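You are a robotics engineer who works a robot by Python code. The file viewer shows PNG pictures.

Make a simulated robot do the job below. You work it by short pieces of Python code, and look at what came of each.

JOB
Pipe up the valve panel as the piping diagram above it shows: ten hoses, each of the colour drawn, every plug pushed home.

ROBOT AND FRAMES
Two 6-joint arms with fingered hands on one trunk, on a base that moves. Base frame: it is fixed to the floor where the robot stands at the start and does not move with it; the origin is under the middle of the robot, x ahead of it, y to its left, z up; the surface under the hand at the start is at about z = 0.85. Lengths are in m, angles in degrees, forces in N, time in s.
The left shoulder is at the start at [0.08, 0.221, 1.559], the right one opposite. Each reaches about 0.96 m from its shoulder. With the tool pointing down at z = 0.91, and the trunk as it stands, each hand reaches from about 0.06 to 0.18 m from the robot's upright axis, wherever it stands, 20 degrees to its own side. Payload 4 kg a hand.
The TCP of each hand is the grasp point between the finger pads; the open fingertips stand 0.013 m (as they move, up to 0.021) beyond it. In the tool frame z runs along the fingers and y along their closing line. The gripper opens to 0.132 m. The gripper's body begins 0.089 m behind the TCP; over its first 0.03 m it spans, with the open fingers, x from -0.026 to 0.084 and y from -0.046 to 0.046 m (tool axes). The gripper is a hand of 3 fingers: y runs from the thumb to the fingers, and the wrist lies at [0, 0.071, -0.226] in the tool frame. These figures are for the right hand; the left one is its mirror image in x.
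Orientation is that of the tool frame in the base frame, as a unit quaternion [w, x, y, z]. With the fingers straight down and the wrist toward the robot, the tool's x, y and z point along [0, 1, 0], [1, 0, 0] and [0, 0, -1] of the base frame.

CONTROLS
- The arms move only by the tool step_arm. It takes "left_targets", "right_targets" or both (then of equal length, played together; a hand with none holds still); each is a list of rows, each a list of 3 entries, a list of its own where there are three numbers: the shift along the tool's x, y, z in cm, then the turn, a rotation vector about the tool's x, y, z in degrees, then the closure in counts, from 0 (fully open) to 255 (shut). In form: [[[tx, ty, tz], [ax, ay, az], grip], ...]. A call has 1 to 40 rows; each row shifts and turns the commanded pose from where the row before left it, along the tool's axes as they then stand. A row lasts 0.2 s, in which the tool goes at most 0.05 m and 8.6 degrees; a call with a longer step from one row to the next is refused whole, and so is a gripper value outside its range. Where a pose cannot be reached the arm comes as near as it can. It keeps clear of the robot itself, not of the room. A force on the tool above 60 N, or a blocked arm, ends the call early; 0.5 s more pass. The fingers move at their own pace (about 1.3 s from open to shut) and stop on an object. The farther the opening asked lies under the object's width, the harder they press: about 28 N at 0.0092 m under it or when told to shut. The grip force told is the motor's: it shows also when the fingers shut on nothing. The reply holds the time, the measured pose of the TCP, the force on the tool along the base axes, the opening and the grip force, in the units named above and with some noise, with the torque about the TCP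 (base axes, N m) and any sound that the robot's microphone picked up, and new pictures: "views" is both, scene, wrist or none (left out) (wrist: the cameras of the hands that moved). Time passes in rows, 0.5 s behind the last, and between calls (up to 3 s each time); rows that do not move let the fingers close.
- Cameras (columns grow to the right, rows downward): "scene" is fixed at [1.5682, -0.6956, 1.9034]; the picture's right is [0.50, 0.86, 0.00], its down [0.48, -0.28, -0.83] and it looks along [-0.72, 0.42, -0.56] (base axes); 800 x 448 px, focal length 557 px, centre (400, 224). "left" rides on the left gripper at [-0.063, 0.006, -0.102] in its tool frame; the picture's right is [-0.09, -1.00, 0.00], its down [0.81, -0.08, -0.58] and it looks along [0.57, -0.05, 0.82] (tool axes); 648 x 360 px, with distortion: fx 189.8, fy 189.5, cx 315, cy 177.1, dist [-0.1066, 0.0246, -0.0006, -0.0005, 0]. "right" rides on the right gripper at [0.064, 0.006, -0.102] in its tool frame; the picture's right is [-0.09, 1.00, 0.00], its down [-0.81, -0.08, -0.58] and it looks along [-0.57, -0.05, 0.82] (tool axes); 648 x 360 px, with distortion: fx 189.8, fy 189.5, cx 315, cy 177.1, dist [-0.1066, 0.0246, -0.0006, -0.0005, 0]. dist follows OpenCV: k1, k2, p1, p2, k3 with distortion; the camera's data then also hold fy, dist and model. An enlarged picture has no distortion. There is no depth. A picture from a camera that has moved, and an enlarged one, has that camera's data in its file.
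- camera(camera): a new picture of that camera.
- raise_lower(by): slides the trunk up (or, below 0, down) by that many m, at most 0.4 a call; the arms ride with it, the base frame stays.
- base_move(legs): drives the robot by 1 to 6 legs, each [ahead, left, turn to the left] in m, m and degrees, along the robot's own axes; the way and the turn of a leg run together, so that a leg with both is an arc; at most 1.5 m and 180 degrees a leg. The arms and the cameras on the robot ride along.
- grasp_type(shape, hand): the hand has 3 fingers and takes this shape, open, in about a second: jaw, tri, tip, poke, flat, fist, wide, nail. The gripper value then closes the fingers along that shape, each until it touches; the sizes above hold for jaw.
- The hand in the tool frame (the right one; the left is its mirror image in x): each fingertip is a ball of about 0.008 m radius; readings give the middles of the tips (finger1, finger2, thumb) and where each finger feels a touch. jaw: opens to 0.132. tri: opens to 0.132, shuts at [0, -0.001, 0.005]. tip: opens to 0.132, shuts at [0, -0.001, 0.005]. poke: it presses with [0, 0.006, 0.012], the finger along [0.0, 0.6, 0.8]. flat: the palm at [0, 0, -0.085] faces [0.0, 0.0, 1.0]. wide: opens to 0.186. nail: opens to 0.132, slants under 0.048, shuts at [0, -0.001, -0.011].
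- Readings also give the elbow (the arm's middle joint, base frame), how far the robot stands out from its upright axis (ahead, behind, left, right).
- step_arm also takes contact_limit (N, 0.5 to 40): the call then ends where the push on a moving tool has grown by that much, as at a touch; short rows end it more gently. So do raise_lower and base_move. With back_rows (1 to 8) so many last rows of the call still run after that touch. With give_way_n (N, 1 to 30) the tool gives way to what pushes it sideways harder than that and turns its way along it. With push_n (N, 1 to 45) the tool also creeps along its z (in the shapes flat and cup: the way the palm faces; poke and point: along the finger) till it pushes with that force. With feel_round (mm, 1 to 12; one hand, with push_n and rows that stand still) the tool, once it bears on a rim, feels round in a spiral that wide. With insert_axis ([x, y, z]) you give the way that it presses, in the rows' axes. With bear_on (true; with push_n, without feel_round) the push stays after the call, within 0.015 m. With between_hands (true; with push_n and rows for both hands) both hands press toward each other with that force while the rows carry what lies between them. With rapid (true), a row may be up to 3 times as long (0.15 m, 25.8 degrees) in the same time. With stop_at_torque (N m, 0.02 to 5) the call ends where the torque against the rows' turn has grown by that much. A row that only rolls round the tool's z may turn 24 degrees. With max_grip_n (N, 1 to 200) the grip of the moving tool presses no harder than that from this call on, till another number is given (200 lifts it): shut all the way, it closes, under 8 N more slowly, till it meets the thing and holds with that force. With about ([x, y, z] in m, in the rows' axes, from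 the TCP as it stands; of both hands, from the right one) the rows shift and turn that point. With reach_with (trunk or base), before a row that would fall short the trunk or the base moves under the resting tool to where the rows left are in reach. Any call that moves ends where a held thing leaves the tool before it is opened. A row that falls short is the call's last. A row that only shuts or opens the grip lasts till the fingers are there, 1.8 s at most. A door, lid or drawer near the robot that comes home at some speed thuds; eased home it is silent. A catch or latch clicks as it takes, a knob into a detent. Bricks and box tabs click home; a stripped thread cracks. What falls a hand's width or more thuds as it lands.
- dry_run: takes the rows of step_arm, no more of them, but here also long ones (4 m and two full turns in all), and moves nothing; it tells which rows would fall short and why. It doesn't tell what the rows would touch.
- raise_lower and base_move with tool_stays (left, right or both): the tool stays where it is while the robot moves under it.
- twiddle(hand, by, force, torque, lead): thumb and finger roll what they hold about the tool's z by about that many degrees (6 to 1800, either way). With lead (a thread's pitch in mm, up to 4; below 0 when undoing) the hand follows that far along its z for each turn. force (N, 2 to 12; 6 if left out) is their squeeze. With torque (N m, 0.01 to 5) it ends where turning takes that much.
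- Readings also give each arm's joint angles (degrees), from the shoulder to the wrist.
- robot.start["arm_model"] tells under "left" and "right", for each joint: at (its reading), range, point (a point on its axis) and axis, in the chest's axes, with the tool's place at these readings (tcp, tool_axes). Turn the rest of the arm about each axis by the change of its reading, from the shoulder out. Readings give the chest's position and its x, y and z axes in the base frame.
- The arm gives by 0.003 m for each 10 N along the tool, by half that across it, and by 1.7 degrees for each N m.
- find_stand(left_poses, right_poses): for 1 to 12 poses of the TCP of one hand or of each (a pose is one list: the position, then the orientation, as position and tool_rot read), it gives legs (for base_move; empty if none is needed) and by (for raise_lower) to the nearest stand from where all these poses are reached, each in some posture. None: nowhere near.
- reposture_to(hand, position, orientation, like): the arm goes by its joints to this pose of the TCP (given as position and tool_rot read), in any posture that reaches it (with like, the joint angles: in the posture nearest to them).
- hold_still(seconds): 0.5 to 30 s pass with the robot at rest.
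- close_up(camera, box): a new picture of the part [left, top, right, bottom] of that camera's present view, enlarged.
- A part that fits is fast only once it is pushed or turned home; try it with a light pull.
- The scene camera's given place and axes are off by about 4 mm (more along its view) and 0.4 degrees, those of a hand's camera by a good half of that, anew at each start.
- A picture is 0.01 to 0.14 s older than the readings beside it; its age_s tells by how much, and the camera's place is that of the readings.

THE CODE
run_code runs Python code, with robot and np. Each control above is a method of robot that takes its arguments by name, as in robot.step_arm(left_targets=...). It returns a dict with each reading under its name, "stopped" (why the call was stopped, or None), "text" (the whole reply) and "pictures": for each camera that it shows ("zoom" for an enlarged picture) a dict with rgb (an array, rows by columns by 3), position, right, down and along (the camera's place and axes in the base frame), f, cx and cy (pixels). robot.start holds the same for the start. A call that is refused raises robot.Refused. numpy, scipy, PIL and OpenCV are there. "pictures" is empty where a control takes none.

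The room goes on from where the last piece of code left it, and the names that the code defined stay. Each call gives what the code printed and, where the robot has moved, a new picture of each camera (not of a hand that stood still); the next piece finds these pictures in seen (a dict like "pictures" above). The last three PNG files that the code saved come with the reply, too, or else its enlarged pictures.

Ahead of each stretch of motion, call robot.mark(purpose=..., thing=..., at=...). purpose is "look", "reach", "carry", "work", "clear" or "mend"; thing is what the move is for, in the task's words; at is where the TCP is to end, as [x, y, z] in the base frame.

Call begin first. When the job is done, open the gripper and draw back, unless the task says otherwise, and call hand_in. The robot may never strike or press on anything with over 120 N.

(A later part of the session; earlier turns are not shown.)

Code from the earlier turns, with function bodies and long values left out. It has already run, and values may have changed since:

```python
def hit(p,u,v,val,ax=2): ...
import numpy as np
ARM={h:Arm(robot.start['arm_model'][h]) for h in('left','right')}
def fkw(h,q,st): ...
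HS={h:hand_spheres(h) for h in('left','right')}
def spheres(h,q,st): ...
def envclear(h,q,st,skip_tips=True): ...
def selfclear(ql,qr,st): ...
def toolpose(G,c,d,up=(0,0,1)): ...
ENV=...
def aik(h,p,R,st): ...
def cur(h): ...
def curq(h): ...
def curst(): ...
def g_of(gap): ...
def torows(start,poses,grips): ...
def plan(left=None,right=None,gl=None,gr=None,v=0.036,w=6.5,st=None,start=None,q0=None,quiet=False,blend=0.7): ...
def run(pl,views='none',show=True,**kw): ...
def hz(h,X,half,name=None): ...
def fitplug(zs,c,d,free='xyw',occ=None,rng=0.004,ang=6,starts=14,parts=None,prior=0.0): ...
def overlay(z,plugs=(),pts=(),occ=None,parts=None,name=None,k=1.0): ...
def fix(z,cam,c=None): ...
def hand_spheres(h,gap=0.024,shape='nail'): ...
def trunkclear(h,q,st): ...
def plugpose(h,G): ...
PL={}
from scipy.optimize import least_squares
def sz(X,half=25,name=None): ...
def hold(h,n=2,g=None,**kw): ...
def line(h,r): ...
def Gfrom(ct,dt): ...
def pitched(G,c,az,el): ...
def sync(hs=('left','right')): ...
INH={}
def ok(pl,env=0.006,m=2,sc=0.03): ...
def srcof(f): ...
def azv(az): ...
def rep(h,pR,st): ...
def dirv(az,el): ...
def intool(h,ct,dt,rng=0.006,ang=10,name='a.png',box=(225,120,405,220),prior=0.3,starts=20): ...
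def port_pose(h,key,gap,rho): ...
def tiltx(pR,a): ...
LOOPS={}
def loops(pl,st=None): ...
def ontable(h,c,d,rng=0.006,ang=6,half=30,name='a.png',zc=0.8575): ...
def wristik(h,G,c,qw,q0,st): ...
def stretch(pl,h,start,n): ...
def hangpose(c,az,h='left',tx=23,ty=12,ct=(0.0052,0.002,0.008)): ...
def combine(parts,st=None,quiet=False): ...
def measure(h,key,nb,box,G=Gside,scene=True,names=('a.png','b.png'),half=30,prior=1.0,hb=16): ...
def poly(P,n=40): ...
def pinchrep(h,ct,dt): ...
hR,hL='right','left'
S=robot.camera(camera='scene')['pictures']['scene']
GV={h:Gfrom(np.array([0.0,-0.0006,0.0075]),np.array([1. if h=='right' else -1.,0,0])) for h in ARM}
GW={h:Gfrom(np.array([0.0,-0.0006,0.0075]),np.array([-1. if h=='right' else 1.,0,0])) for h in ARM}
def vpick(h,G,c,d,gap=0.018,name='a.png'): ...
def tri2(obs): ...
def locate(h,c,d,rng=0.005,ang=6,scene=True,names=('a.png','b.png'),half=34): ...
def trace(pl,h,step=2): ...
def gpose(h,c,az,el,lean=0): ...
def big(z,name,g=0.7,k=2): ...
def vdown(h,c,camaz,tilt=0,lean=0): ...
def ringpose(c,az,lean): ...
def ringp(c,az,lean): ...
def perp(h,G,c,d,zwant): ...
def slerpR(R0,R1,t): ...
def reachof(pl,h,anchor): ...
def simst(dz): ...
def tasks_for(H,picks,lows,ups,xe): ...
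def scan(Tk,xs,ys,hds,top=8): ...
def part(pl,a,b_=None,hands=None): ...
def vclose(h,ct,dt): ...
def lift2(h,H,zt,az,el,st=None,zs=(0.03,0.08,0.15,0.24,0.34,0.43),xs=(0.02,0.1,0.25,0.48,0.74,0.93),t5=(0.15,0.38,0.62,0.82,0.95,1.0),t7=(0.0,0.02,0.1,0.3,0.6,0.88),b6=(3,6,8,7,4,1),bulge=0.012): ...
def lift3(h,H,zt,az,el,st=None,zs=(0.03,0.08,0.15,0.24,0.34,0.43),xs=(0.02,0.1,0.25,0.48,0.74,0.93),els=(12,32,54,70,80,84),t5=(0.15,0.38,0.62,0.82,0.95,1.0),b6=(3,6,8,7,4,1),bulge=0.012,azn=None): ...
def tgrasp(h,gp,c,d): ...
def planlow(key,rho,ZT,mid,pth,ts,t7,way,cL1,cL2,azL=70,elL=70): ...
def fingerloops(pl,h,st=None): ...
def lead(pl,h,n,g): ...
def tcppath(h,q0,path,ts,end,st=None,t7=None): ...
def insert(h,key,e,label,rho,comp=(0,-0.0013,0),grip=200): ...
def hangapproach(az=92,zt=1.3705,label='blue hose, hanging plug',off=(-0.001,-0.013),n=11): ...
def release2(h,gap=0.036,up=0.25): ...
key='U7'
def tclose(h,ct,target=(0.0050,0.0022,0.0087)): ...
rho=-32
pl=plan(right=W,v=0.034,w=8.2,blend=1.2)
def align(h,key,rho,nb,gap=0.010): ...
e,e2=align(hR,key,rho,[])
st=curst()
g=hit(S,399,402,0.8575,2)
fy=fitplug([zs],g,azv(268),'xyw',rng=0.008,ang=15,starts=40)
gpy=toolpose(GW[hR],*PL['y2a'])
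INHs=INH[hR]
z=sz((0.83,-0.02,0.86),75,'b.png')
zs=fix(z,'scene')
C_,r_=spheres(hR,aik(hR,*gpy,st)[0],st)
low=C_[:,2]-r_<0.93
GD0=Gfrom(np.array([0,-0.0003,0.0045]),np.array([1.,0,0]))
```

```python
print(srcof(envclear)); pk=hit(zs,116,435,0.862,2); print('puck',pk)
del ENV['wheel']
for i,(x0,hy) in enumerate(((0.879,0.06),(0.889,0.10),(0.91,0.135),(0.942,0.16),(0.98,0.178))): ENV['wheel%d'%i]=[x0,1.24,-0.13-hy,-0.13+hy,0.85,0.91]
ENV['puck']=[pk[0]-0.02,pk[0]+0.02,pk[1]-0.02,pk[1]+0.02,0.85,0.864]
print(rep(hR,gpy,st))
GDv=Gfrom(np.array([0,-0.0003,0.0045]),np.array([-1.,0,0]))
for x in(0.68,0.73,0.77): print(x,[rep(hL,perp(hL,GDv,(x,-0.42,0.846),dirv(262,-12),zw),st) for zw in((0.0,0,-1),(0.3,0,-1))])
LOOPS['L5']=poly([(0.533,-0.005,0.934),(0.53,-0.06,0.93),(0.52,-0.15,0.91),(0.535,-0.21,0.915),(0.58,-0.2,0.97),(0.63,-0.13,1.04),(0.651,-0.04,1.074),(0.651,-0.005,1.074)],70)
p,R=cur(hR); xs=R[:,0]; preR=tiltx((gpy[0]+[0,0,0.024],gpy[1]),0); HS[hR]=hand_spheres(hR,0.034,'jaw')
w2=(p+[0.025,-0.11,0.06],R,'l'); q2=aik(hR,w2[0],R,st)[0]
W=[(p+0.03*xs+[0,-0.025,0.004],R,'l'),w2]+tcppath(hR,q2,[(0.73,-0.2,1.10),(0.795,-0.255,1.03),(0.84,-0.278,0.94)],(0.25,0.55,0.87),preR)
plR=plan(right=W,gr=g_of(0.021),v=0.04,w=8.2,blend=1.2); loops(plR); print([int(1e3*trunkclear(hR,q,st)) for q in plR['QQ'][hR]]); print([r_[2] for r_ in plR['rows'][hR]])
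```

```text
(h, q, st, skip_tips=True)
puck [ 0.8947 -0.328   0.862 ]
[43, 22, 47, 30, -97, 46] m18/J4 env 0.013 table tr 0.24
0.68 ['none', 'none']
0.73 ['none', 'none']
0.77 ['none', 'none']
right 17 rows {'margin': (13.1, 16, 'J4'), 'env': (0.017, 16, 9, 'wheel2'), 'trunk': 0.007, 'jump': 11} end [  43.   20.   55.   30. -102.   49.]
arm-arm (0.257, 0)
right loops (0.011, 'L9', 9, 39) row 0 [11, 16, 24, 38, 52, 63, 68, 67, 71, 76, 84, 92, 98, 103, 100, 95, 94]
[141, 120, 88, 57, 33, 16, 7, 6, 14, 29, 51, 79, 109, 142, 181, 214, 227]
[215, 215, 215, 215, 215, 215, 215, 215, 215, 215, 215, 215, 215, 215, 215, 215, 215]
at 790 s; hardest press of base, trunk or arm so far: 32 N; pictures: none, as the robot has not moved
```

```python
import time
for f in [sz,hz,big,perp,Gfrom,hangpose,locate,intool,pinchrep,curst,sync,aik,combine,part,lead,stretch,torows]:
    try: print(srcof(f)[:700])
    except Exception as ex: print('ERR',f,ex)
r=robot.camera(camera='scene'); S=r['pictures']['scene'] if False else S
from PIL import Image
Image.fromarray(np.array(r['pictures']['scene']['rgb'],dtype=np.uint8)).resize((1600,896),Image.LANCZOS).save('a.png')
```

```text
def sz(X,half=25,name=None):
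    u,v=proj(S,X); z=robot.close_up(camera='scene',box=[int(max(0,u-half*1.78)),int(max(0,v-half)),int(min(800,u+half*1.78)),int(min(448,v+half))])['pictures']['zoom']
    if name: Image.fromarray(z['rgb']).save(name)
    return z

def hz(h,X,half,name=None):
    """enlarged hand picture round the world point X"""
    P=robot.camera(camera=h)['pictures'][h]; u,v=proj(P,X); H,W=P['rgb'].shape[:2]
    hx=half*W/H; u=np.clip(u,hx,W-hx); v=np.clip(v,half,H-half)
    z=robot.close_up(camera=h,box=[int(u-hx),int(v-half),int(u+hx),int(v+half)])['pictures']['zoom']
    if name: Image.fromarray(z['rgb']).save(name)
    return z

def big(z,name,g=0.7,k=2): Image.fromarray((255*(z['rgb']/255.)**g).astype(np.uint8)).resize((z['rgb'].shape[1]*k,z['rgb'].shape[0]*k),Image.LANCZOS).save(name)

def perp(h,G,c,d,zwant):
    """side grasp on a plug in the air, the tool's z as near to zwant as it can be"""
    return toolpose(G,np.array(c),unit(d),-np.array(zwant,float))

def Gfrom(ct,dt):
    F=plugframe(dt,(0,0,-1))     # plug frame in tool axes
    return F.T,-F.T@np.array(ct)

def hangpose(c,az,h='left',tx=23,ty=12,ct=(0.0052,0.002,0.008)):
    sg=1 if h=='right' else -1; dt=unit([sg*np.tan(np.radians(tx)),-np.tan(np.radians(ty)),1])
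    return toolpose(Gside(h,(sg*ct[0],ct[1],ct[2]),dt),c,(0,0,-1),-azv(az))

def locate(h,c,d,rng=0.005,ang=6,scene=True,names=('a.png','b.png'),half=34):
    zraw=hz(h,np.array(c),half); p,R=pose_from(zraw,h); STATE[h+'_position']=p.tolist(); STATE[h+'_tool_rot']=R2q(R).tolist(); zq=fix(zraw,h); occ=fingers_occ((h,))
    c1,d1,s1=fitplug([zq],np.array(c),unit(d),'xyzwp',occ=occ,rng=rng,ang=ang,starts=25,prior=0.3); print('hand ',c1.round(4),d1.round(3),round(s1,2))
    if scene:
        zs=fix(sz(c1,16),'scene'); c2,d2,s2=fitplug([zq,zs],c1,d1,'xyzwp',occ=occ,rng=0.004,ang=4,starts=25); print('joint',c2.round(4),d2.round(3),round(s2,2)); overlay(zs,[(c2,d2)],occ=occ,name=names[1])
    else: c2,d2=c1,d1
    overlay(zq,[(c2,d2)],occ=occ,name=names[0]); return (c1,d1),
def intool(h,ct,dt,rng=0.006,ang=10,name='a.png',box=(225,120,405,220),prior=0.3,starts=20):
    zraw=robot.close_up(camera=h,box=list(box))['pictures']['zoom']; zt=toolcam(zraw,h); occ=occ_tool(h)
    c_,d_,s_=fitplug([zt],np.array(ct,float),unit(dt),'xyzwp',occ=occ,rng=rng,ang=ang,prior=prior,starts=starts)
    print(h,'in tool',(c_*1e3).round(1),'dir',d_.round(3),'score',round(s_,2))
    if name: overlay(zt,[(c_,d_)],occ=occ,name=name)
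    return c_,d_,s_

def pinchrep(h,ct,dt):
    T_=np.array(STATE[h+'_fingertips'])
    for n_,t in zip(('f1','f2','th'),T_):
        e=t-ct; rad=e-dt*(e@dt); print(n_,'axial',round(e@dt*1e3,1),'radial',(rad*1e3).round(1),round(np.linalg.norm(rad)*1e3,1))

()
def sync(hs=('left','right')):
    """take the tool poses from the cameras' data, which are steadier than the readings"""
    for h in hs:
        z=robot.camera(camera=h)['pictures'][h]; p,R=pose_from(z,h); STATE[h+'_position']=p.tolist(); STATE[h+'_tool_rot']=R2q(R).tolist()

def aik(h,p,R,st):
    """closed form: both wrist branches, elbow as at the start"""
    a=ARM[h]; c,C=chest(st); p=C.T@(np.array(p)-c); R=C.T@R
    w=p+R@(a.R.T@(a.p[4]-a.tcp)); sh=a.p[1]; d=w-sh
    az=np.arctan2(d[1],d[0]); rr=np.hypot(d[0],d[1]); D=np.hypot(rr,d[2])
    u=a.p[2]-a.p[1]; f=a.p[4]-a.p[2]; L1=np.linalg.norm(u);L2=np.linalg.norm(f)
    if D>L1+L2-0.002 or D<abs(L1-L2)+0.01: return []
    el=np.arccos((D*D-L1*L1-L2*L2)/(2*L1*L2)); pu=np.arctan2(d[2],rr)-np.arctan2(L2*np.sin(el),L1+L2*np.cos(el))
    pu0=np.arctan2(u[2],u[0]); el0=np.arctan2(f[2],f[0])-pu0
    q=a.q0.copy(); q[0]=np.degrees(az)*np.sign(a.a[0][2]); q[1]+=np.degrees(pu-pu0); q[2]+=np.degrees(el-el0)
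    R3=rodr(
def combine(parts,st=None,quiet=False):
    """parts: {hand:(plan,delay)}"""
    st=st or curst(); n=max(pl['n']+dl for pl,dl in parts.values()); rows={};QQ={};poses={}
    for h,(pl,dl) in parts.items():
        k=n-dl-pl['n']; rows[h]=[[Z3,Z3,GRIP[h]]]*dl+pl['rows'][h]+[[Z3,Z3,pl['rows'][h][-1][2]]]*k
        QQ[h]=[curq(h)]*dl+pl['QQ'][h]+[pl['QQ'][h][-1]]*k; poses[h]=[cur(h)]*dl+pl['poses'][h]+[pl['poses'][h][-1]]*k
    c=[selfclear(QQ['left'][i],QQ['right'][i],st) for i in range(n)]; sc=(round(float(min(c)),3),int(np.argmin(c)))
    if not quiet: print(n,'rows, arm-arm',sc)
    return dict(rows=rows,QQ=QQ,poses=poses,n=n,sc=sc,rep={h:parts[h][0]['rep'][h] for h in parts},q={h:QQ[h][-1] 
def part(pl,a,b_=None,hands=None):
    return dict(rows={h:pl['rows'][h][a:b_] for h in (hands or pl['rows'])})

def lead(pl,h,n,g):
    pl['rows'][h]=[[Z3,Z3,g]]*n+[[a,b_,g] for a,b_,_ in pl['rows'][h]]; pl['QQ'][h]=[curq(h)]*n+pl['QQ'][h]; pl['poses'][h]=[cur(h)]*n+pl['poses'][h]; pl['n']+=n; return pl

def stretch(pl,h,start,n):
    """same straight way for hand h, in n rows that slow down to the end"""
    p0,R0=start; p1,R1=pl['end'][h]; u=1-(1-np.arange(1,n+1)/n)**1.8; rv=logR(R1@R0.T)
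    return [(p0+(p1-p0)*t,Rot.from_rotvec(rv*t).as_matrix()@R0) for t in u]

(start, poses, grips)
at 790 s; hardest press of base, trunk or arm so far: 32 N; pictures: a.png
```

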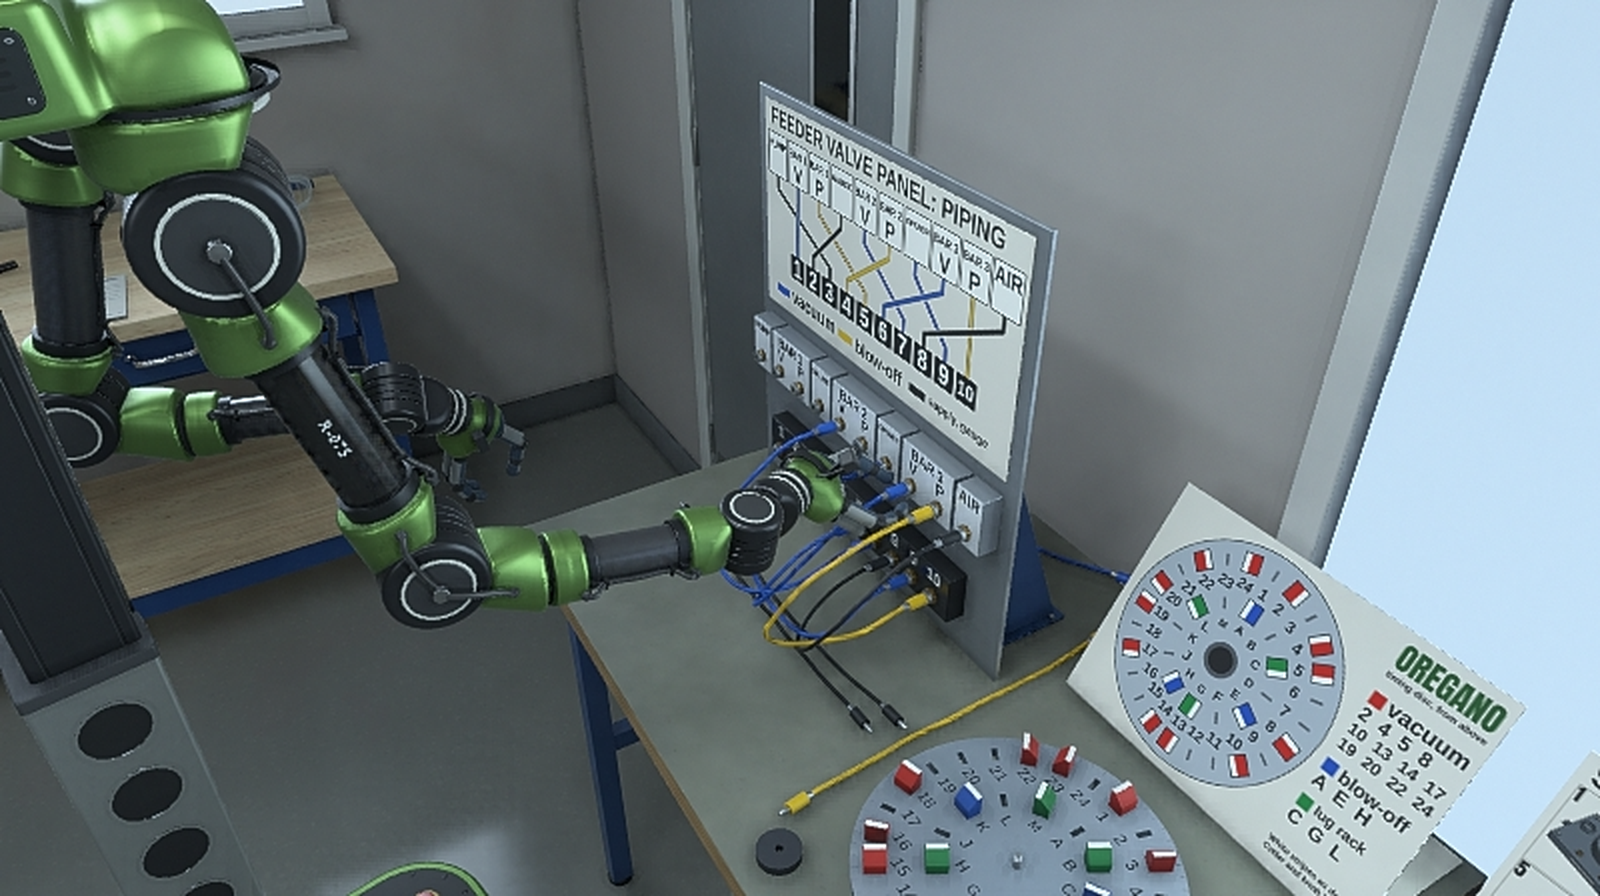

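```python
st=curst(); print(st, curq(hL).round(), curq(hR).round())
print('GW L',GW[hL],'GV L',GV[hL])
HS[hL]=hand_spheres(hL,0.025,'jaw')
for zt in(1.58,1.54,1.50):
    s=(*st[:3],zt); print('trunk',zt,'right pick',rep(hR,gpy,s))
    for x in(0.62,0.68,0.74):
        for az in(250,270):
            print('  ',x,az,[rep(hL,perp(hL,GDv,(x,-0.415,0.848),dirv(az,-10),zw),s)[:52] for zw in((0.15,0,-1),(0.45,0,-1))])
```

```text
(np.float64(0.46156871284150053), np.float64(-0.7991989153290983), np.float64(100.80654261789657), np.float64(1.5781)) [ -26.  -23.  113.  -36.  -45. -149.] [ 15.   8.  74.  98. -34.  26.]
GW L (array([[ 1.,  0.,  0.],
       [ 0., -1.,  0.],
       [ 0.,  0., -1.]]), array([ 0.    , -0.0006,  0.0075])) GV L (array([[-1.,  0.,  0.],
       [ 0.,  1.,  0.],
       [ 0.,  0., -1.]]), array([0.    , 0.0006, 0.0075]))
trunk 1.58 right pick [43, 22, 47, 30, -97, 46] m18/J4 env 0.008 wheel2 tr 0.24
   0.62 250 ['[-65, 30, 32, -32, -76, -41] m29/J2 env 0.015 table ', '[-59, 21, 48, -21, -70, -53] m45/J4 env 0.009 table ']
   0.62 270 ['none', '[-60, 20, 48, -18, -75, -34] m39/J4 env 0.020 table ']
   0.68 250 ['none', 'none']
   0.68 270 ['none', '[-65, 36, 22, -19, -66, -26] m19/J2 env 0.020 table ']
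   0.74 250 ['none', 'none']
   0.74 270 ['none', 'none']
trunk 1.54 right pick [43, 19, 59, 30, -104, 50] m10/J4 env 0.008 wheel2 tr 0.22
   0.62 250 ['[-65, 24, 50, -31, -86, -47] m28/J4 env 0.015 table ', '[-59, 17, 60, -20, -78, -56] m36/J4 env 0.009 table ']
   0.62 270 ['[-65, 28, 43, -25, -92, -29] m22/J4 env 0.022 table ', '[-60, 17, 61, -18, -84, -36] m31/J4 env 0.020 table ']
   0.68 250 ['none', '[-63, 27, 45, -21, -74, -50] m40/J4 env 0.009 table ']
   0.68 270 ['none', '[-65, 27, 45, -17, -80, -31] m35/J4 env 0.020 table ']
   0.74 250 ['none', 'none']
   0.74 270 ['none', 'none']
trunk 1.5 right pick [43, 17, 69, 32, -111, 55] m3/J4 env 0.008 wheel2 tr 0.21
   0.62 250 ['[-65, 21, 61, -31, -94, -52] m21/J4 env 0.015 table ', '[-59, 15, 70, -20, -85, -59] m29/J4 env 0.009 table ']
   0.62 270 ['[-65, 25, 55, -26, -101, -33] m14/J4 env 0.022 table', '[-60, 15, 71, -17, -91, -39] m24/J4 env 0.020 table ']
   0.68 250 ['[-69, 33, 42, -31, -89, -45] m25/J4 env 0.015 table ', '[-63, 24, 57, -20, -83, -53] m32/J4 env 0.009 table ']
   0.68 270 ['[-69, 38, 32, -24, -94, -26] m21/J4 env 0.022 table ', '[-65, 24, 57, -17, -88, -33] m26/J4 env 0.020 table ']
   0.74 250 ['none', '[-67, 37, 36, -20, -76, -47] m33/J2 env 0.009 table ']
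   0.74 270 ['none', '[-68, 36, 36, -17, -81, -27] m33/J4 env 0.020 table ']
at 790 s; hardest press of base, trunk or arm so far: 32 N; pictures: none, as the robot has not moved
```

```python
st=curst(); INHL0=INH[hL]; INH[hL]=GDv; INHR0=INH[hR]; INH[hR]=GW[hR]
HS[hR]=hand_spheres(hR,0.022,'jaw')
for x in(0.64,0.67):
    for az in(245,258):
        print(x,az,'L',[rep(hL,perp(hL,GDv,(x,-0.412,0.850),dirv(az,-8),zw),st)[:50] for zw in((0.45,0,-1),(0.7,0,-1))])
        print('      R',[rep(hR,gpose(hR,(x,-0.412,0.853),az,-5,ln)[:2],st)[:55] for ln in(-25,-12,0)])
for az in(30,50,70,82): print(az,rep(hL,pitched(GDv,(0.44,-0.32,1.37),az,80),st))
s2=(*st[:3],1.44)
print(rep(hL,pitched(GDv,(0.46,-0.285,1.29),70,70),st),'|',rep(hL,pitched(GDv,(0.46,-0.285,1.29),70,70),s2),'|',rep(hL,pitched(GDv,(0.51,-0.22,1.265),62,70),s2))
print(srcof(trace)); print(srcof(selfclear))
```

```text
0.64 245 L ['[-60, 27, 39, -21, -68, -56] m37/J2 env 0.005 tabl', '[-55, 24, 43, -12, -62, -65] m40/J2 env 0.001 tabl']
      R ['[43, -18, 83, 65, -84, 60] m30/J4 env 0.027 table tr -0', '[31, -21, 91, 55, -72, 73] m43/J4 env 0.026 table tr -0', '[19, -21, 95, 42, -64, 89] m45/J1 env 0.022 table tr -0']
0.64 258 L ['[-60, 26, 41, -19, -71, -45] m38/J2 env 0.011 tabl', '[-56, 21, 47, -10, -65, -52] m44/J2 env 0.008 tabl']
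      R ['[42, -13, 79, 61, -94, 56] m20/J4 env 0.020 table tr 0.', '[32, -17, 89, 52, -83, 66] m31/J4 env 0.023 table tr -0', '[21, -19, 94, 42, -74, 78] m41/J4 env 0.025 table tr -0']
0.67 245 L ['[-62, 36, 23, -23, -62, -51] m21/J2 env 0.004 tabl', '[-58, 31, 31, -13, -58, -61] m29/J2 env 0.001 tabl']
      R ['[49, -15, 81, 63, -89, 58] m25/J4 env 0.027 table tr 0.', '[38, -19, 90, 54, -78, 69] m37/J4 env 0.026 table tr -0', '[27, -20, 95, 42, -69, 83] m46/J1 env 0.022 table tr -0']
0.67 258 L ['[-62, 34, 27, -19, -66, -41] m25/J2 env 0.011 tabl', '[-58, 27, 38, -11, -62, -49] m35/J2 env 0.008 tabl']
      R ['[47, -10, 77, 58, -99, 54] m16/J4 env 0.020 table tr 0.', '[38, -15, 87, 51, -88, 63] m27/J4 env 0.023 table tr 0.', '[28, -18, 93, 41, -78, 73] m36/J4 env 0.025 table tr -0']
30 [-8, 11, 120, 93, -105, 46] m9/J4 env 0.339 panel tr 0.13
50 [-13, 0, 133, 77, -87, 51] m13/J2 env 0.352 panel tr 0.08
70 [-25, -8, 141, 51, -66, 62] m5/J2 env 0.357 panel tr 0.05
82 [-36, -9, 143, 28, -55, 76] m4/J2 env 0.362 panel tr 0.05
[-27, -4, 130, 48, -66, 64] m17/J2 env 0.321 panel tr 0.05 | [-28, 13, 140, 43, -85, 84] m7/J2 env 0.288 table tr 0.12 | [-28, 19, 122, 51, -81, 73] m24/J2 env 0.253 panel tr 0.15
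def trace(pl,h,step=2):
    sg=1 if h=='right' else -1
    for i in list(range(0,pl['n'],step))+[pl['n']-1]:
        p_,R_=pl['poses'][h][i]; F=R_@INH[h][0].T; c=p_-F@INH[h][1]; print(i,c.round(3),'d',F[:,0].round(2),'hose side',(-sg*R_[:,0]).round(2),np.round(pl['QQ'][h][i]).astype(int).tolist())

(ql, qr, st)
at 790 s; hardest press of base, trunk or arm so far: 32 N; pictures: none, as the robot has not moved
```

```python
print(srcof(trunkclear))
for x in(0.65,0.67):
    for az in(255,265):
        print(x,az,[rep(hR,gpose(hR,(x,-0.412,0.853),az,-5,ln)[:2],st) for ln in(-35,-25)])
# lift for the left
def test_lift(x,az,zw,H,azT,b6=(0,0,0,0,0,0)):
    gp=perp(hL,GDv,(x,-0.412,0.850),dirv(az,-8),zw); q0=aik(hL,*gp,st)[0]; top=pitched(GDv,(*H,1.345),azT,80); q1=aik(hL,*top[:2],st)[0]; q=q0; c0=np.array([x,-0.412,0.85])
    for t,x_ in zip((0.06,0.16,0.3,0.48,0.68,0.87),(0,0.02,0.08,0.25,0.55,0.85)):
        c=np.r_[c0[:2]+(np.array(H)-c0[:2])*x_,c0[2]+t*0.495]; q,pR=wristik(hL,GDv,c,(q0+(q1-q0)*t)[3:],q,st); print(c.round(3),(pR[1]@GDv[0].T)[:,0].round(2),q.round())
test_lift(0.655,258,(0.45,0,-1),(0.44,-0.32),62)
```

```text
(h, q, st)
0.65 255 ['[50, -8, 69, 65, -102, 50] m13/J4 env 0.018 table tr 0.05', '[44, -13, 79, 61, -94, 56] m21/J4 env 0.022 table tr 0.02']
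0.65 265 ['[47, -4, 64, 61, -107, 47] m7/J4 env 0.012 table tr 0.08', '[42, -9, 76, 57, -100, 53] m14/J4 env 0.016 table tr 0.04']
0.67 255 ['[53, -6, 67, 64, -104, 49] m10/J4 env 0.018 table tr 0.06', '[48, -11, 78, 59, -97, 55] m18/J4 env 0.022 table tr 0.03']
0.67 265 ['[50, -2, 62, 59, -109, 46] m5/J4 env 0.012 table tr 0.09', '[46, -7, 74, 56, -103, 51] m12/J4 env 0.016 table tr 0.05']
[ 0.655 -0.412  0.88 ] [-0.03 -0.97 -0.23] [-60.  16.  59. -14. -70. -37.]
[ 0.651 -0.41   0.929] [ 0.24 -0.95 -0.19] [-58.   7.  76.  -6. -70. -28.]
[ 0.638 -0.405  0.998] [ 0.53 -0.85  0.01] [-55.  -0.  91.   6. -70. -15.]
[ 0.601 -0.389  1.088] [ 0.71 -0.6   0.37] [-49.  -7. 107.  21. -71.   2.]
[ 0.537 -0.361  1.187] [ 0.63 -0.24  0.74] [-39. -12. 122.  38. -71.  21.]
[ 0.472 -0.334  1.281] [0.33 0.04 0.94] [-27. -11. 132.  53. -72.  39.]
at 790 s; hardest press of base, trunk or arm so far: 32 N; pictures: none, as the robot has not moved
```

```python
def lift4(h,G,q0,H,zt,az,el,st=None,zs=(0.03,0.08,0.15,0.24,0.34,0.43),xs=(0.0,0.02,0.08,0.25,0.55,0.87),els=(12,32,54,70,80,84),t5=(0.15,0.38,0.62,0.82,0.95,1.0),azn=None,wd=0.5,show=True):
    st=st or curst(); top=pitched(G,(*H,zt),az,el); q1=aik(h,top[0],top[1],st)[0]; p_,R_=fkw(h,q0,st)[:2]; F=R_@G[0].T; c0=p_-F@G[1]; d0=F[:,0]; W=[]; q=q0
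    azn=np.degrees(np.arctan2(d0[1],d0[0])) if azn is None else azn
    for z_,x_,a,e_ in zip(zs,xs,t5,els):
        t=z_/(zt-c0[2]); g=np.array([q0[3]+(q1[3]-q0[3])*a,q0[4]+(q1[4]-q0[4])*t,q0[5]+(q1[5]-q0[5])*t])
        c=np.r_[c0[:2]+(np.array(H)-c0[:2])*x_,c0[2]+z_]; dn=dirv(azn,e_)
        def f(v):
            p_,R_=fkw(h,v,st)[:2]; F=R_@G[0].T; m=ARM[h].margin(v)
            return np.r_[(p_-F@G[1]-c)*1e3,(F[:,0]-dn)*57*(1-t)**0.7*wd,(v[3:]-g)*np.array([0.25,0.3,0.12]),np.minimum(m-5,0)*3]
        q=least_squares(f,np.r_[q[:3],g]).x; pR=fkw(h,q,st)[:2]; W.append((*pR,'l'))
        if show: print(c.round(3),(pR[1]@G[0].T)[:,0].round(2),'want',dn.round(2),q.round())
    return W+[top]
gp=perp(hL,GDv,(0.655,-0.412,0.850),dirv(258,-8),(0.45,0,-1)); q0=aik(hL,*gp,st)[0]
W=lift4(hL,GDv,q0,(0.44,-0.32),1.345,62,80)
pl=plan(left=W,start={hL:gp[:2],hR:cur(hR)},q0={hL:q0,hR:curq(hR)},v=0.036,w=7.5,blend=1.2); trace(pl,hL,3)
```

```text
[ 0.653 -0.411  0.879] [-0.18 -0.97  0.15] want [-0.2  -0.96  0.21] [-55.  44.  11.  -5. -69. -55.]
[ 0.649 -0.41   0.929] [-0.1  -0.9   0.43] want [-0.18 -0.83  0.53] [-46.  48.   7.  16. -76. -67.]
[ 0.636 -0.404  0.999] [-0.03 -0.65  0.76] want [-0.12 -0.57  0.81] [-37.  46.   7.  40. -91. -69.]
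[ 0.6   -0.389  1.089] [-0.18 -0.38  0.91] want [-0.07 -0.33  0.94] [ -30.   46.    7.   53. -110.  -69.]
[ 0.536 -0.361  1.189] [ 0.15  0.49 -0.86] want [-0.04 -0.17  0.98] [ -34.   64.    7.   59. -110.  125.]
[ 0.468 -0.332  1.279] [-0.01 -0.23 -0.97] want [-0.02 -0.1   0.99] [ -20.   58.    6.   87. -112.  167.]
left 69 rows {'margin': (-999, 46, 'reach'), 'env': (0.012, 0, 15, 'table'), 'trunk': 0.042, 'jump': 294} end [-19.  -8. 136.  64. -72.  51.]
arm-arm (-0.005, 2)
0 [ 0.655 -0.412  0.853] d [-0.2  -0.97 -0.11] hose side [0.2  0.97 0.11] [-60, 30, 35, -17, -70, -45]
3 [ 0.652 -0.411  0.89 ] d [-0.15 -0.97  0.21] hose side [ 0.15  0.97 -0.21] [-53, 39, 23, 0, -76, -58]
6 [ 0.647 -0.409  0.937] d [-0.08 -0.88  0.47] hose side [ 0.08  0.88 -0.47] [-29, 33, 36, 59, -119, -46]
9 [ 0.638 -0.405  0.986] d [-0.03 -0.71  0.7 ] hose side [ 0.03  0.71 -0.7 ] [-29, 26, 56, 67, -124, -10]
12 [ 0.611 -0.393  1.061] d [-0.12 -0.47  0.88] hose side [ 0.12  0.47 -0.88] [-29, 25, 66, 73, -125, 22]
15 [ 0.595 -0.385  1.097] d [ 0.06 -0.25  0.97] hose side [-0.06  0.25 -0.97] [-31, 26, 70, 76, -125, 51]
18 [ 0.588 -0.381  1.109] d [ 0.37 -0.03  0.93] hose side [-0.37  0.03 -0.93] [-32, 30, 68, 77, -123, 77]
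21 [ 0.58  -0.377  1.121] d [0.63 0.21 0.75] hose side [-0.63 -0.21 -0.75] [-33, 36, 62, 75, -121, 98]
24 [ 0.571 -0.374  1.133] d [0.78 0.42 0.46] hose side [-0.78 -0.42 -0.46] [-34, 42, 52, 71, -120, 115]
27 [ 0.563 -0.37   1.146] d [0.81 0.57 0.11] hose side [-0.81 -0.57 -0.11] [-34, 51, 35, 65, -117, 128]
30 [ 0.555 -0.367  1.159] d [ 0.72  0.65 -0.26] hose side [-0.72 -0.65  0.26] [-19, 40, 29, 104, -109, -153]
33 [ 0.546 -0.364  1.172] d [ 0.5   0.63 -0.59] hose side [-0.5  -0.63  0.59] [-19, 25, 50, 112, -100, -125]
36 [ 0.537 -0.36   1.186] d [ 0.22  0.52 -0.83] hose side [-0.22 -0.52  0.83] [-19, 12, 70, 116, -88, -98]
39 [ 0.514 -0.349  1.219] d [ 0.06  0.26 -0.96] hose side [-0.06 -0.26  0.96] [-19, 0, 89, 113, -74, -71]
42 [ 0.485 -0.335  1.256] d [-0.01 -0.06 -1.  ] hose side [0.01 0.06 1.  ] [-20, -9, 107, 103, -64, -40]
45 [ 0.468 -0.327  1.281] d [-0.02 -0.41 -0.91] hose side [0.02 0.41 0.91] [-20, -13, 122, 86, -60, -2]
48 [ 0.465 -0.326  1.291] d [-0.04 -0.73 -0.69] hose side [0.04 0.73 0.69] [-19, -11, 134, 68, -67, 39]
Traceback (most recent call last):
  File "code423", line 15, in <module>
    pl=plan(left=W,start={hL:gp[:2],hR:cur(hR)},q0={hL:q0,hR:curq(hR)},v=0.036,w=7.5,blend=1.2); trace(pl,hL,3)
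                                                                                                 ~~~~~^^^^^^^^^
  File "code240", line 13, in trace
    p_,R_=pl['poses'][h][i]; F=R_@INH[h][0].T; c=p_-F@INH[h][1]; print(i,c.round(3),'d',F[:,0].round(2),'hose side',(-sg*R_[:,0]).round(2),np.round(pl['QQ'][h][i]).astype(int).tolist())
                                                                                                                                                    ~~~~~~~~~~~^^^
IndexError: list index out of range
at 790 s; hardest press of base, trunk or arm so far: 32 N; pictures: none, as the robot has not moved
```

```python
def lift5(h,G,c0,azn,H,zt,azT,zs=(0.03,0.08,0.15,0.24,0.34,0.43),xs=(0.02,0.07,0.18,0.38,0.64,0.89),els=(5,22,42,62,76,84),zw=((0.6,0,-1),(1,0,-0.9),(1,0,-0.5),(1,0.15,-0.25),(1,0.5,-0.1),(1,1.1,0)),show=True,st=None):
    st=st or curst(); W=[]
    for z_,x_,e_,z in zip(zs,xs,els,zw):
        c=np.r_[c0[:2]+(np.array(H)-c0[:2])*x_,c0[2]+z_]; pR=perp(h,G,c,dirv(azn,e_),z); W.append((*pR[:2],'l'))
        if show: print(c.round(3),rep(h,pR,st))
    return W+[pitched(G,(*H,zt),azT,82)]
W=lift5(hL,GDv,np.array([0.655,-0.412,0.85]),258,(0.44,-0.32),1.345,60)
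pl=plan(left=W,start={hL:gp[:2],hR:cur(hR)},q0={hL:q0,hR:curq(hR)},v=0.036,w=7.5,blend=1.2); print([np.round(q).astype(int).tolist() for q in pl['QQ'][hL][::3]])
```

```text
[ 0.651 -0.41   0.88 ] [-55, 32, 35, -5, -76, -57] m32/J2 env 0.026 table tr 0.14
[ 0.64  -0.406  0.93 ] [-43, 36, 28, 19, -81, -73] m25/J2 env 0.062 table tr 0.19
[ 0.616 -0.395  1.   ] none
[ 0.573 -0.377  1.09 ] [-25, 18, 56, 70, -108, -47] m6/J4 env 0.182 table tr 0.15
[ 0.517 -0.353  1.19 ] [-18, 0, 90, 89, -98, -13] m17/J4 env 0.263 table tr 0.07
[ 0.464 -0.33   1.28 ] [-16, -10, 116, 88, -78, 11] m30/J2 env 0.360 blocks tr 0.04
left 26 rows {'margin': (7.2, 14, 'J4'), 'env': (0.012, 0, 15, 'table'), 'trunk': 0.042, 'jump': 13} end [-18.  -8. 135.  68. -73.  47.]
arm-arm (0.006, 1)
[[-60, 29, 36, -17, -70, -45], [-51, 32, 36, 2, -78, -62], [-42, 35, 29, 21, -82, -73], [-35, 37, 23, 38, -90, -77], [-29, 27, 41, 55, -103, -64], [-23, 14, 64, 74, -108, -40], [-18, 1, 89, 88, -99, -15], [-16, -9, 113, 89, -81, 8], [-18, -9, 133, 71, -73, 43]]
at 790 s; hardest press of base, trunk or arm so far: 32 N; pictures: none, as the robot has not moved
```

```python
for i in range(4): plR['rows'][hR][i][2]=g_of(0.034)
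t_=robot.dry_run(right_targets=plR['rows'][hR])['text']; print(t_[:100]); assert t_.startswith('every row')
print(plR['rep'])
robot.mark(purpose='reach',thing='yellow hose, plug lying on the table',at=gpy[0].tolist())
r=run(plR,show=False); line(hR,r); sync(); HS[hR]=hand_spheres(hR,0.021,'jaw')
c,d=ontable(hR,*PL['y2a']); z=sz((0.62,-0.1,0.99),55,'b.png')
```

```text
every row is in reach
right fingertips at the last pose, as now bent (base frame): [[0.876, -0.261, 
{'right': {'margin': (13.1, 16, 'J4'), 'env': (0.017, 16, 9, 'wheel2'), 'trunk': 0.007, 'jump': 11}}
right t 794.0 F [0.2, -0.6, -0.9] M [0.03, -0.03, -0.03] gap 0.021 grip 0.1 tips [[0.0117, 0.0181, 0.0045], [-0.0117, 0.0179, 0.0053], [0.0005, -0.0199, 0.0034]] touch None  []
plug [ 0.8501 -0.278   0.8575] [ 0.1391 -0.9903  0.    ] 0.68 | free z [ 0.8501 -0.279   0.8548] 0.72
at 794 s; hardest press of base, trunk or arm so far: 32 N; pictures: scene, right, a.png, b.png
```

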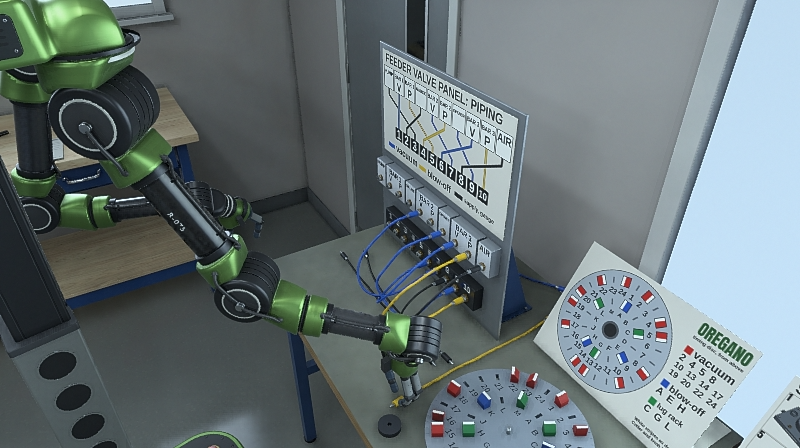

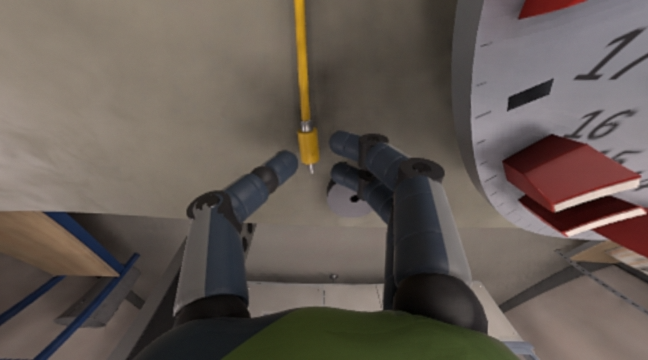

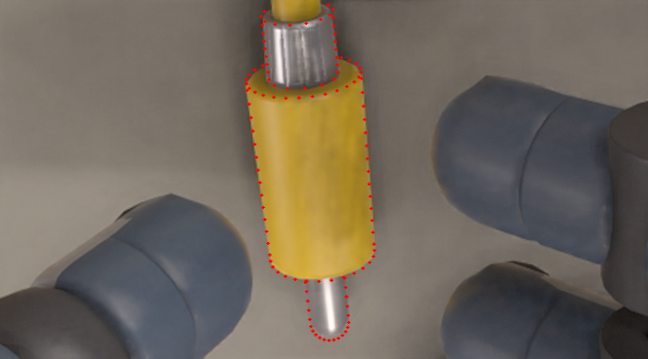

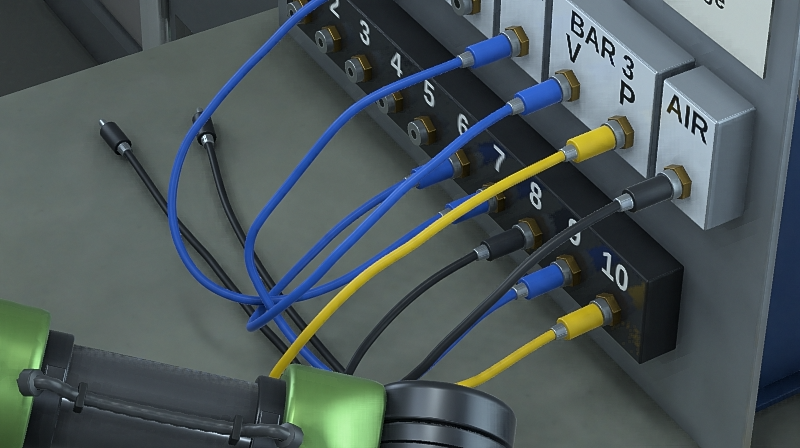

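```python
c=np.array([0.8501,-0.2785,0.8575]); ctR,dtR,_=vpick(hR,GW[hR],c,d)
```

```text
right t 796.3 F [0.0, -0.6, 1.5] M [0.02, 0.01, 0.01] gap 0.0179 grip 0.0 tips [[0.0116, 0.0171, 0.0057], [-0.0116, 0.0172, 0.0054], [-0.0001, -0.018, 0.0039]] touch [[0.0157, 0.0146, 0.0139], [-0.0082, 0.0155, 0.015], [0.0052, -0.0194, 0.0145]] stopped in row 9 (right hand): the force on the tool changed by as muc []
[0.8578 0.8582 0.8597] tcp off [ 1.8  0.4 -1.4]
right in tool [-0.8 -0.7  7.6] dir [-0.999  0.001  0.041] score 0.76
at 796 s; hardest press of base, trunk or arm so far: 32 N; pictures: scene, right, a.png
```

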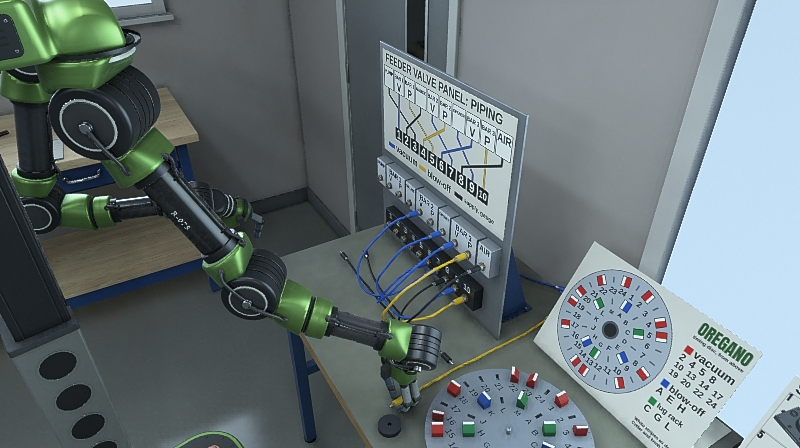

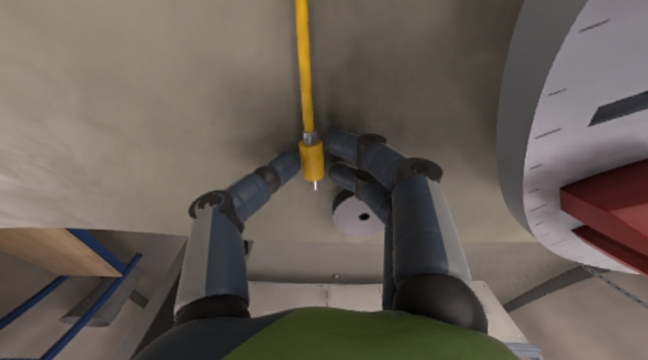

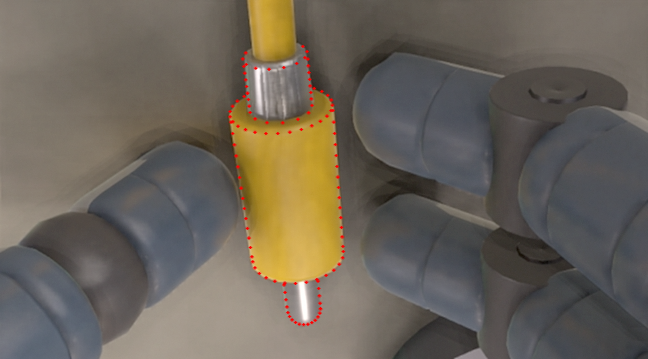

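```python
st=curst(); INH[hR]=Gfrom(np.array([-0.0008,-0.0003,0.0075]),np.array([-1.,0,0])); HS[hR]=hand_spheres(hR,0.014,'jaw'); HS[hL]=hand_spheres(hL,0.036,'jaw')
def slideR():
    return [gpose(hR,c_,az_,el_,ln_) for c_,az_,el_,ln_ in(((0.846,-0.286,0.8615),276,0,0),((0.822,-0.33,0.866),270,0,-5),((0.775,-0.375,0.866),264,0,-13),((0.72,-0.403,0.862),260,-2,-22),((0.662,-0.414,0.8535),258,-5,-28))]
plR=plan(right=slideR(),gr=255,v=0.024,w=5,blend=1.2); print([int(1e3*trunkclear(hR,q,st)) for q in plR['QQ'][hR]],[int(1e3*envclear(hR,q,st)[0]) for q in plR['QQ'][hR]])
gpL=perp(hL,GDv,(0.662,-0.413,0.850),dirv(258,-8),(0.45,0,-1))
wl=(gpL[0]+[-0.13,-0.012,0.065],gpL[1]); print(rep(hL,wl,st))
plL=plan(left=[(*wl,'j')],gl=g_of(0.034),v=0.036,w=8); loops(plL)
pl=combine({hR:(plR,0),hL:(plL,0)}); print([int(1e3*selfclear(a,b_,st)) for a,b_ in zip(pl['QQ'][hL],pl['QQ'][hR])]); print([p_[0].round(2).tolist() for p_ in plL['poses'][hL][::2]])
```

```text
right 13 rows {'margin': (10.6, 7, 'J4'), 'env': (0.013, 8, 7, 'table'), 'trunk': 0.04, 'jump': 6} end [  48.  -10.   75.   60. -100.   53.]
arm-arm (0.266, 12)
[234, 213, 189, 168, 148, 130, 112, 95, 80, 65, 52, 43, 40] [14, 17, 19, 19, 19, 18, 17, 15, 13, 15, 18, 20, 20]
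[-52, 5, 82, -18, -88, -59] m26/J4 env 0.067 table tr 0.06
left 13 rows {'margin': (24.0, 0, 'J5'), 'env': (0.064, 9, 14, 'table'), 'trunk': 0.05, 'jump': 9} end [-52.   5.  82. -18. -88. -59.]
arm-arm (0.16, 12)
left loops (0.197, 'L5', 15, 30) row 10 [301, 288, 271, 255, 241, 228, 217, 208, 203, 200, 197, 198, 199]
13 rows, arm-arm (0.075, 12)
[301, 301, 300, 280, 261, 244, 227, 211, 197, 163, 118, 86, 75]
[[0.24, -0.42, 0.98], [0.29, -0.42, 0.95], [0.34, -0.42, 0.94], [0.4, -0.42, 0.93], [0.45, -0.42, 0.92], [0.51, -0.42, 0.92], [0.53, -0.43, 0.92]]
at 796 s; hardest press of base, trunk or arm so far: 32 N; pictures: none, as the robot has not moved
```

```python
robot.mark(purpose='carry',thing='yellow hose plug to the front edge, where the left hand can take it deeply',at=plR['end'][hR][0].tolist())
r=hold(hR,2,push_n=3); r=hold(hR,1,255,push_n=3,max_grip_n=7); line(hR,r); sync()
c_,d_,s_=intool(hR,ctR,dtR,rng=0.002,ang=4,box=(250,120,390,198),name='a.png'); pinchrep(hR,c_,d_)
assert c_[2]<0.0092 and s_>0.4
ctR,dtR=c_,d_; INH[hR]=Gfrom(c_-np.array([-0.0008,0,0.0014]),d_); print(plugpose(hR,INH[hR])[:2])
plR=plan(right=slideR(),gr=255,v=0.022,w=4.5,blend=1.2); pl=combine({hR:(plR,0),hL:(plL,1)}); ok(pl)
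r=run(pl,show=False); line(hR,r); sync()
c_,d_,s_=intool(hR,ctR,dtR,rng=0.003,ang=6,box=(250,120,390,198),name='a.png'); print(plugpose(hR,INH[hR])[:2])
z=sz((0.70,-0.3,0.86),70,'b.png')
```

```text
right t 798.0 F [-0.6, 0.0, 2.3] M [-0.01, -0.03, 0.01] gap 0.0113 grip 6.8 tips [[0.0122, 0.0136, 0.0052], [-0.0129, 0.0133, 0.0046], [0.0005, -0.014, 0.0035]] touch [[0.0117, 0.0078, 0.007], [-0.0115, 0.007, 0.0092], [0.0, -0.008, 0.0037]]  []
right in tool [-0.7 -0.   7.5] dir [-0.999 -0.008  0.039] score 0.69
f1 axial -13.1 radial [-0.2 13.5 -1.8] 13.6
f2 axial 12.0 radial [-0.2 13.4 -3.3] 13.8
th axial -1.2 radial [ -0.  -14.   -3.9] 14.5
(array([ 0.8524, -0.2781,  0.8574]), array([ 0.1313, -0.9908, -0.0339]))
right 14 rows {'margin': (9.6, 7, 'J4'), 'env': (0.012, 9, 7, 'table'), 'trunk': 0.047, 'jump': 5} end [  47.   -9.   74.   59. -101.   54.]
arm-arm (0.267, 13)
14 rows, arm-arm (0.075, 13)
right t 801.4 F [0.3, 1.2, 0.3] M [0.02, 0.01, -0.04] gap 0.0111 grip 7.5 tips [[0.0122, 0.0136, 0.0052], [-0.0129, 0.0133, 0.0046], [0.0005, -0.014, 0.0035]] touch [[0.012, 0.0068, 0.0048], [-0.0114, 0.0071, 0.004], [-0.0003, -0.0078, 0.0041]]  []
right in tool [-0.6  0.4  7.5] dir [-0.999 -0.012  0.046] score 0.69
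(array([ 0.6611, -0.4153,  0.8542]), array([-0.2144, -0.973 , -0.0858]))
at 802 s; hardest press of base, trunk or arm so far: 32 N; pictures: scene, right, left, a.png, b.png
```

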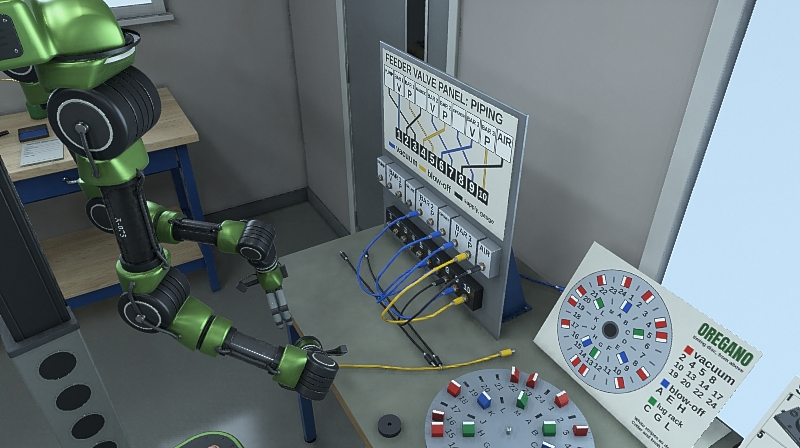

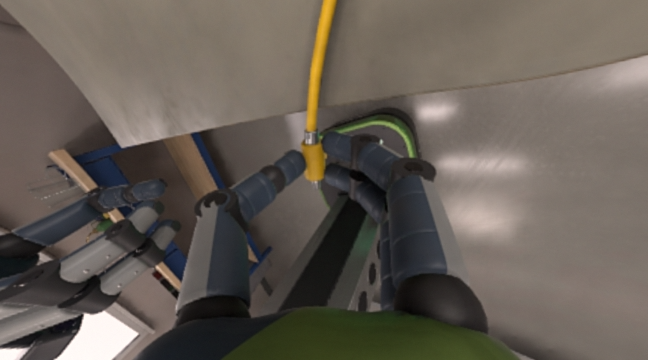

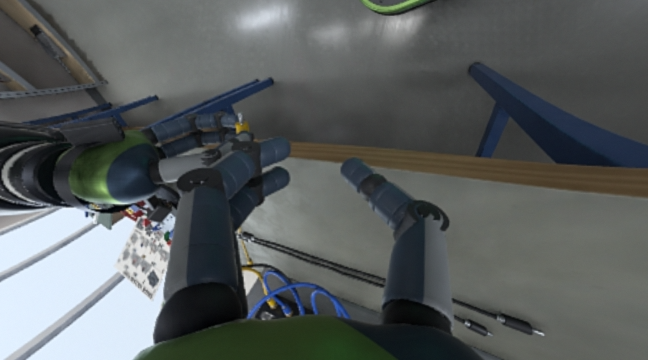

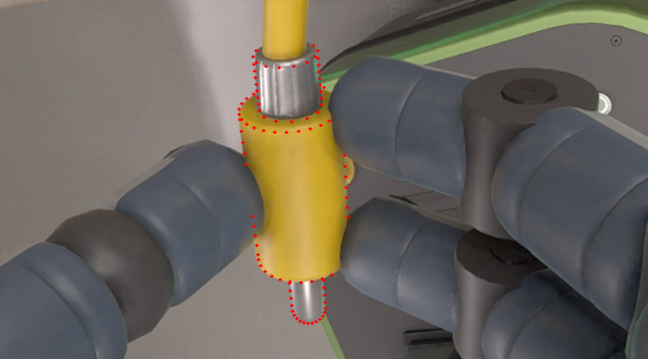

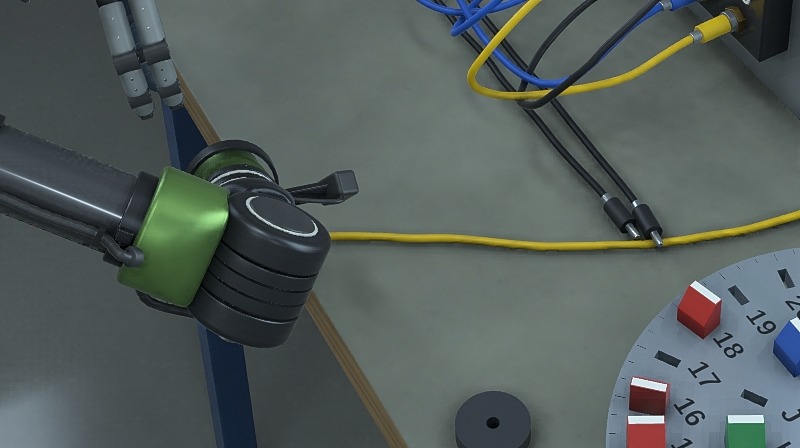

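```python
st=curst(); p,R=cur(hR); cP,dP,_=plugpose(hR,INH[hR]); HS[hR]=hand_spheres(hR,0.036,'jaw')
gH=hangpose((0.44,-0.333,0.88),92,hR); print('hang',rep(hR,gH,st))
for qW in([52,-5,92,15,-98,10],[50,-3,95,0,-100,-10],[48,-5,100,-10,-100,-30]):
    qW=np.array(qW,float); wr=fkw(hR,qW,st)[:2]; print(wr[0].round(3),wr[1][:,2].round(2),rep(hR,wr,st))
qW=np.array([52,-5,92,15,-98,10.]); wr=fkw(hR,qW,st)[:2]
plR=plan(right=[(p-0.03*R[:,2],R,'l'),(*wr,'l')],gr=g_of(0.036),v=0.03,w=7.5,blend=1.2); print([p_[0].round(3).tolist() for p_ in plR['poses'][hR]],[int(1e3*trunkclear(hR,q,st)) for q in plR['QQ'][hR]])
```

```text
hang [-32, -3, 83, -35, -85, -39] m30/J4 env 0.034 table tr 0.06
[ 0.889 -0.356  0.918] [ 0.23  0.43 -0.87] [52, -5, 92, 15, -98, 10] m17/J4 env 0.047 puck tr 0.07
[ 0.917 -0.344  0.947] [ 0.24  0.47 -0.85] [50, -3, 95, 0, -100, -10] m15/J4 env 0.063 wheel3 tr 0.08
[ 0.907 -0.35   0.965] [ 0.16  0.49 -0.85] [48, -5, 100, -10, -100, -30] m15/J4 env 0.082 wheel3 tr 0.07
right 12 rows {'margin': (6.8, 4, 'J4'), 'env': (0.024, 0, 9, 'table'), 'trunk': 0.04, 'jump': 6} end [ 52.  -5.  92.  15. -98.  10.]
arm-arm (0.068, 0)
[[0.667, -0.417, 0.866], [0.68, -0.417, 0.879], [0.701, -0.413, 0.889], [0.724, -0.406, 0.893], [0.748, -0.399, 0.897], [0.771, -0.392, 0.9], [0.795, -0.385, 0.904], [0.818, -0.377, 0.907], [0.842, -0.37, 0.911], [0.865, -0.363, 0.915], [0.883, -0.358, 0.917], [0.889, -0.356, 0.918]] [42, 40, 43, 48, 53, 58, 61, 64, 66, 68, 69, 69]
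at 802 s; hardest press of base, trunk or arm so far: 32 N; pictures: none, as the robot has not moved
```

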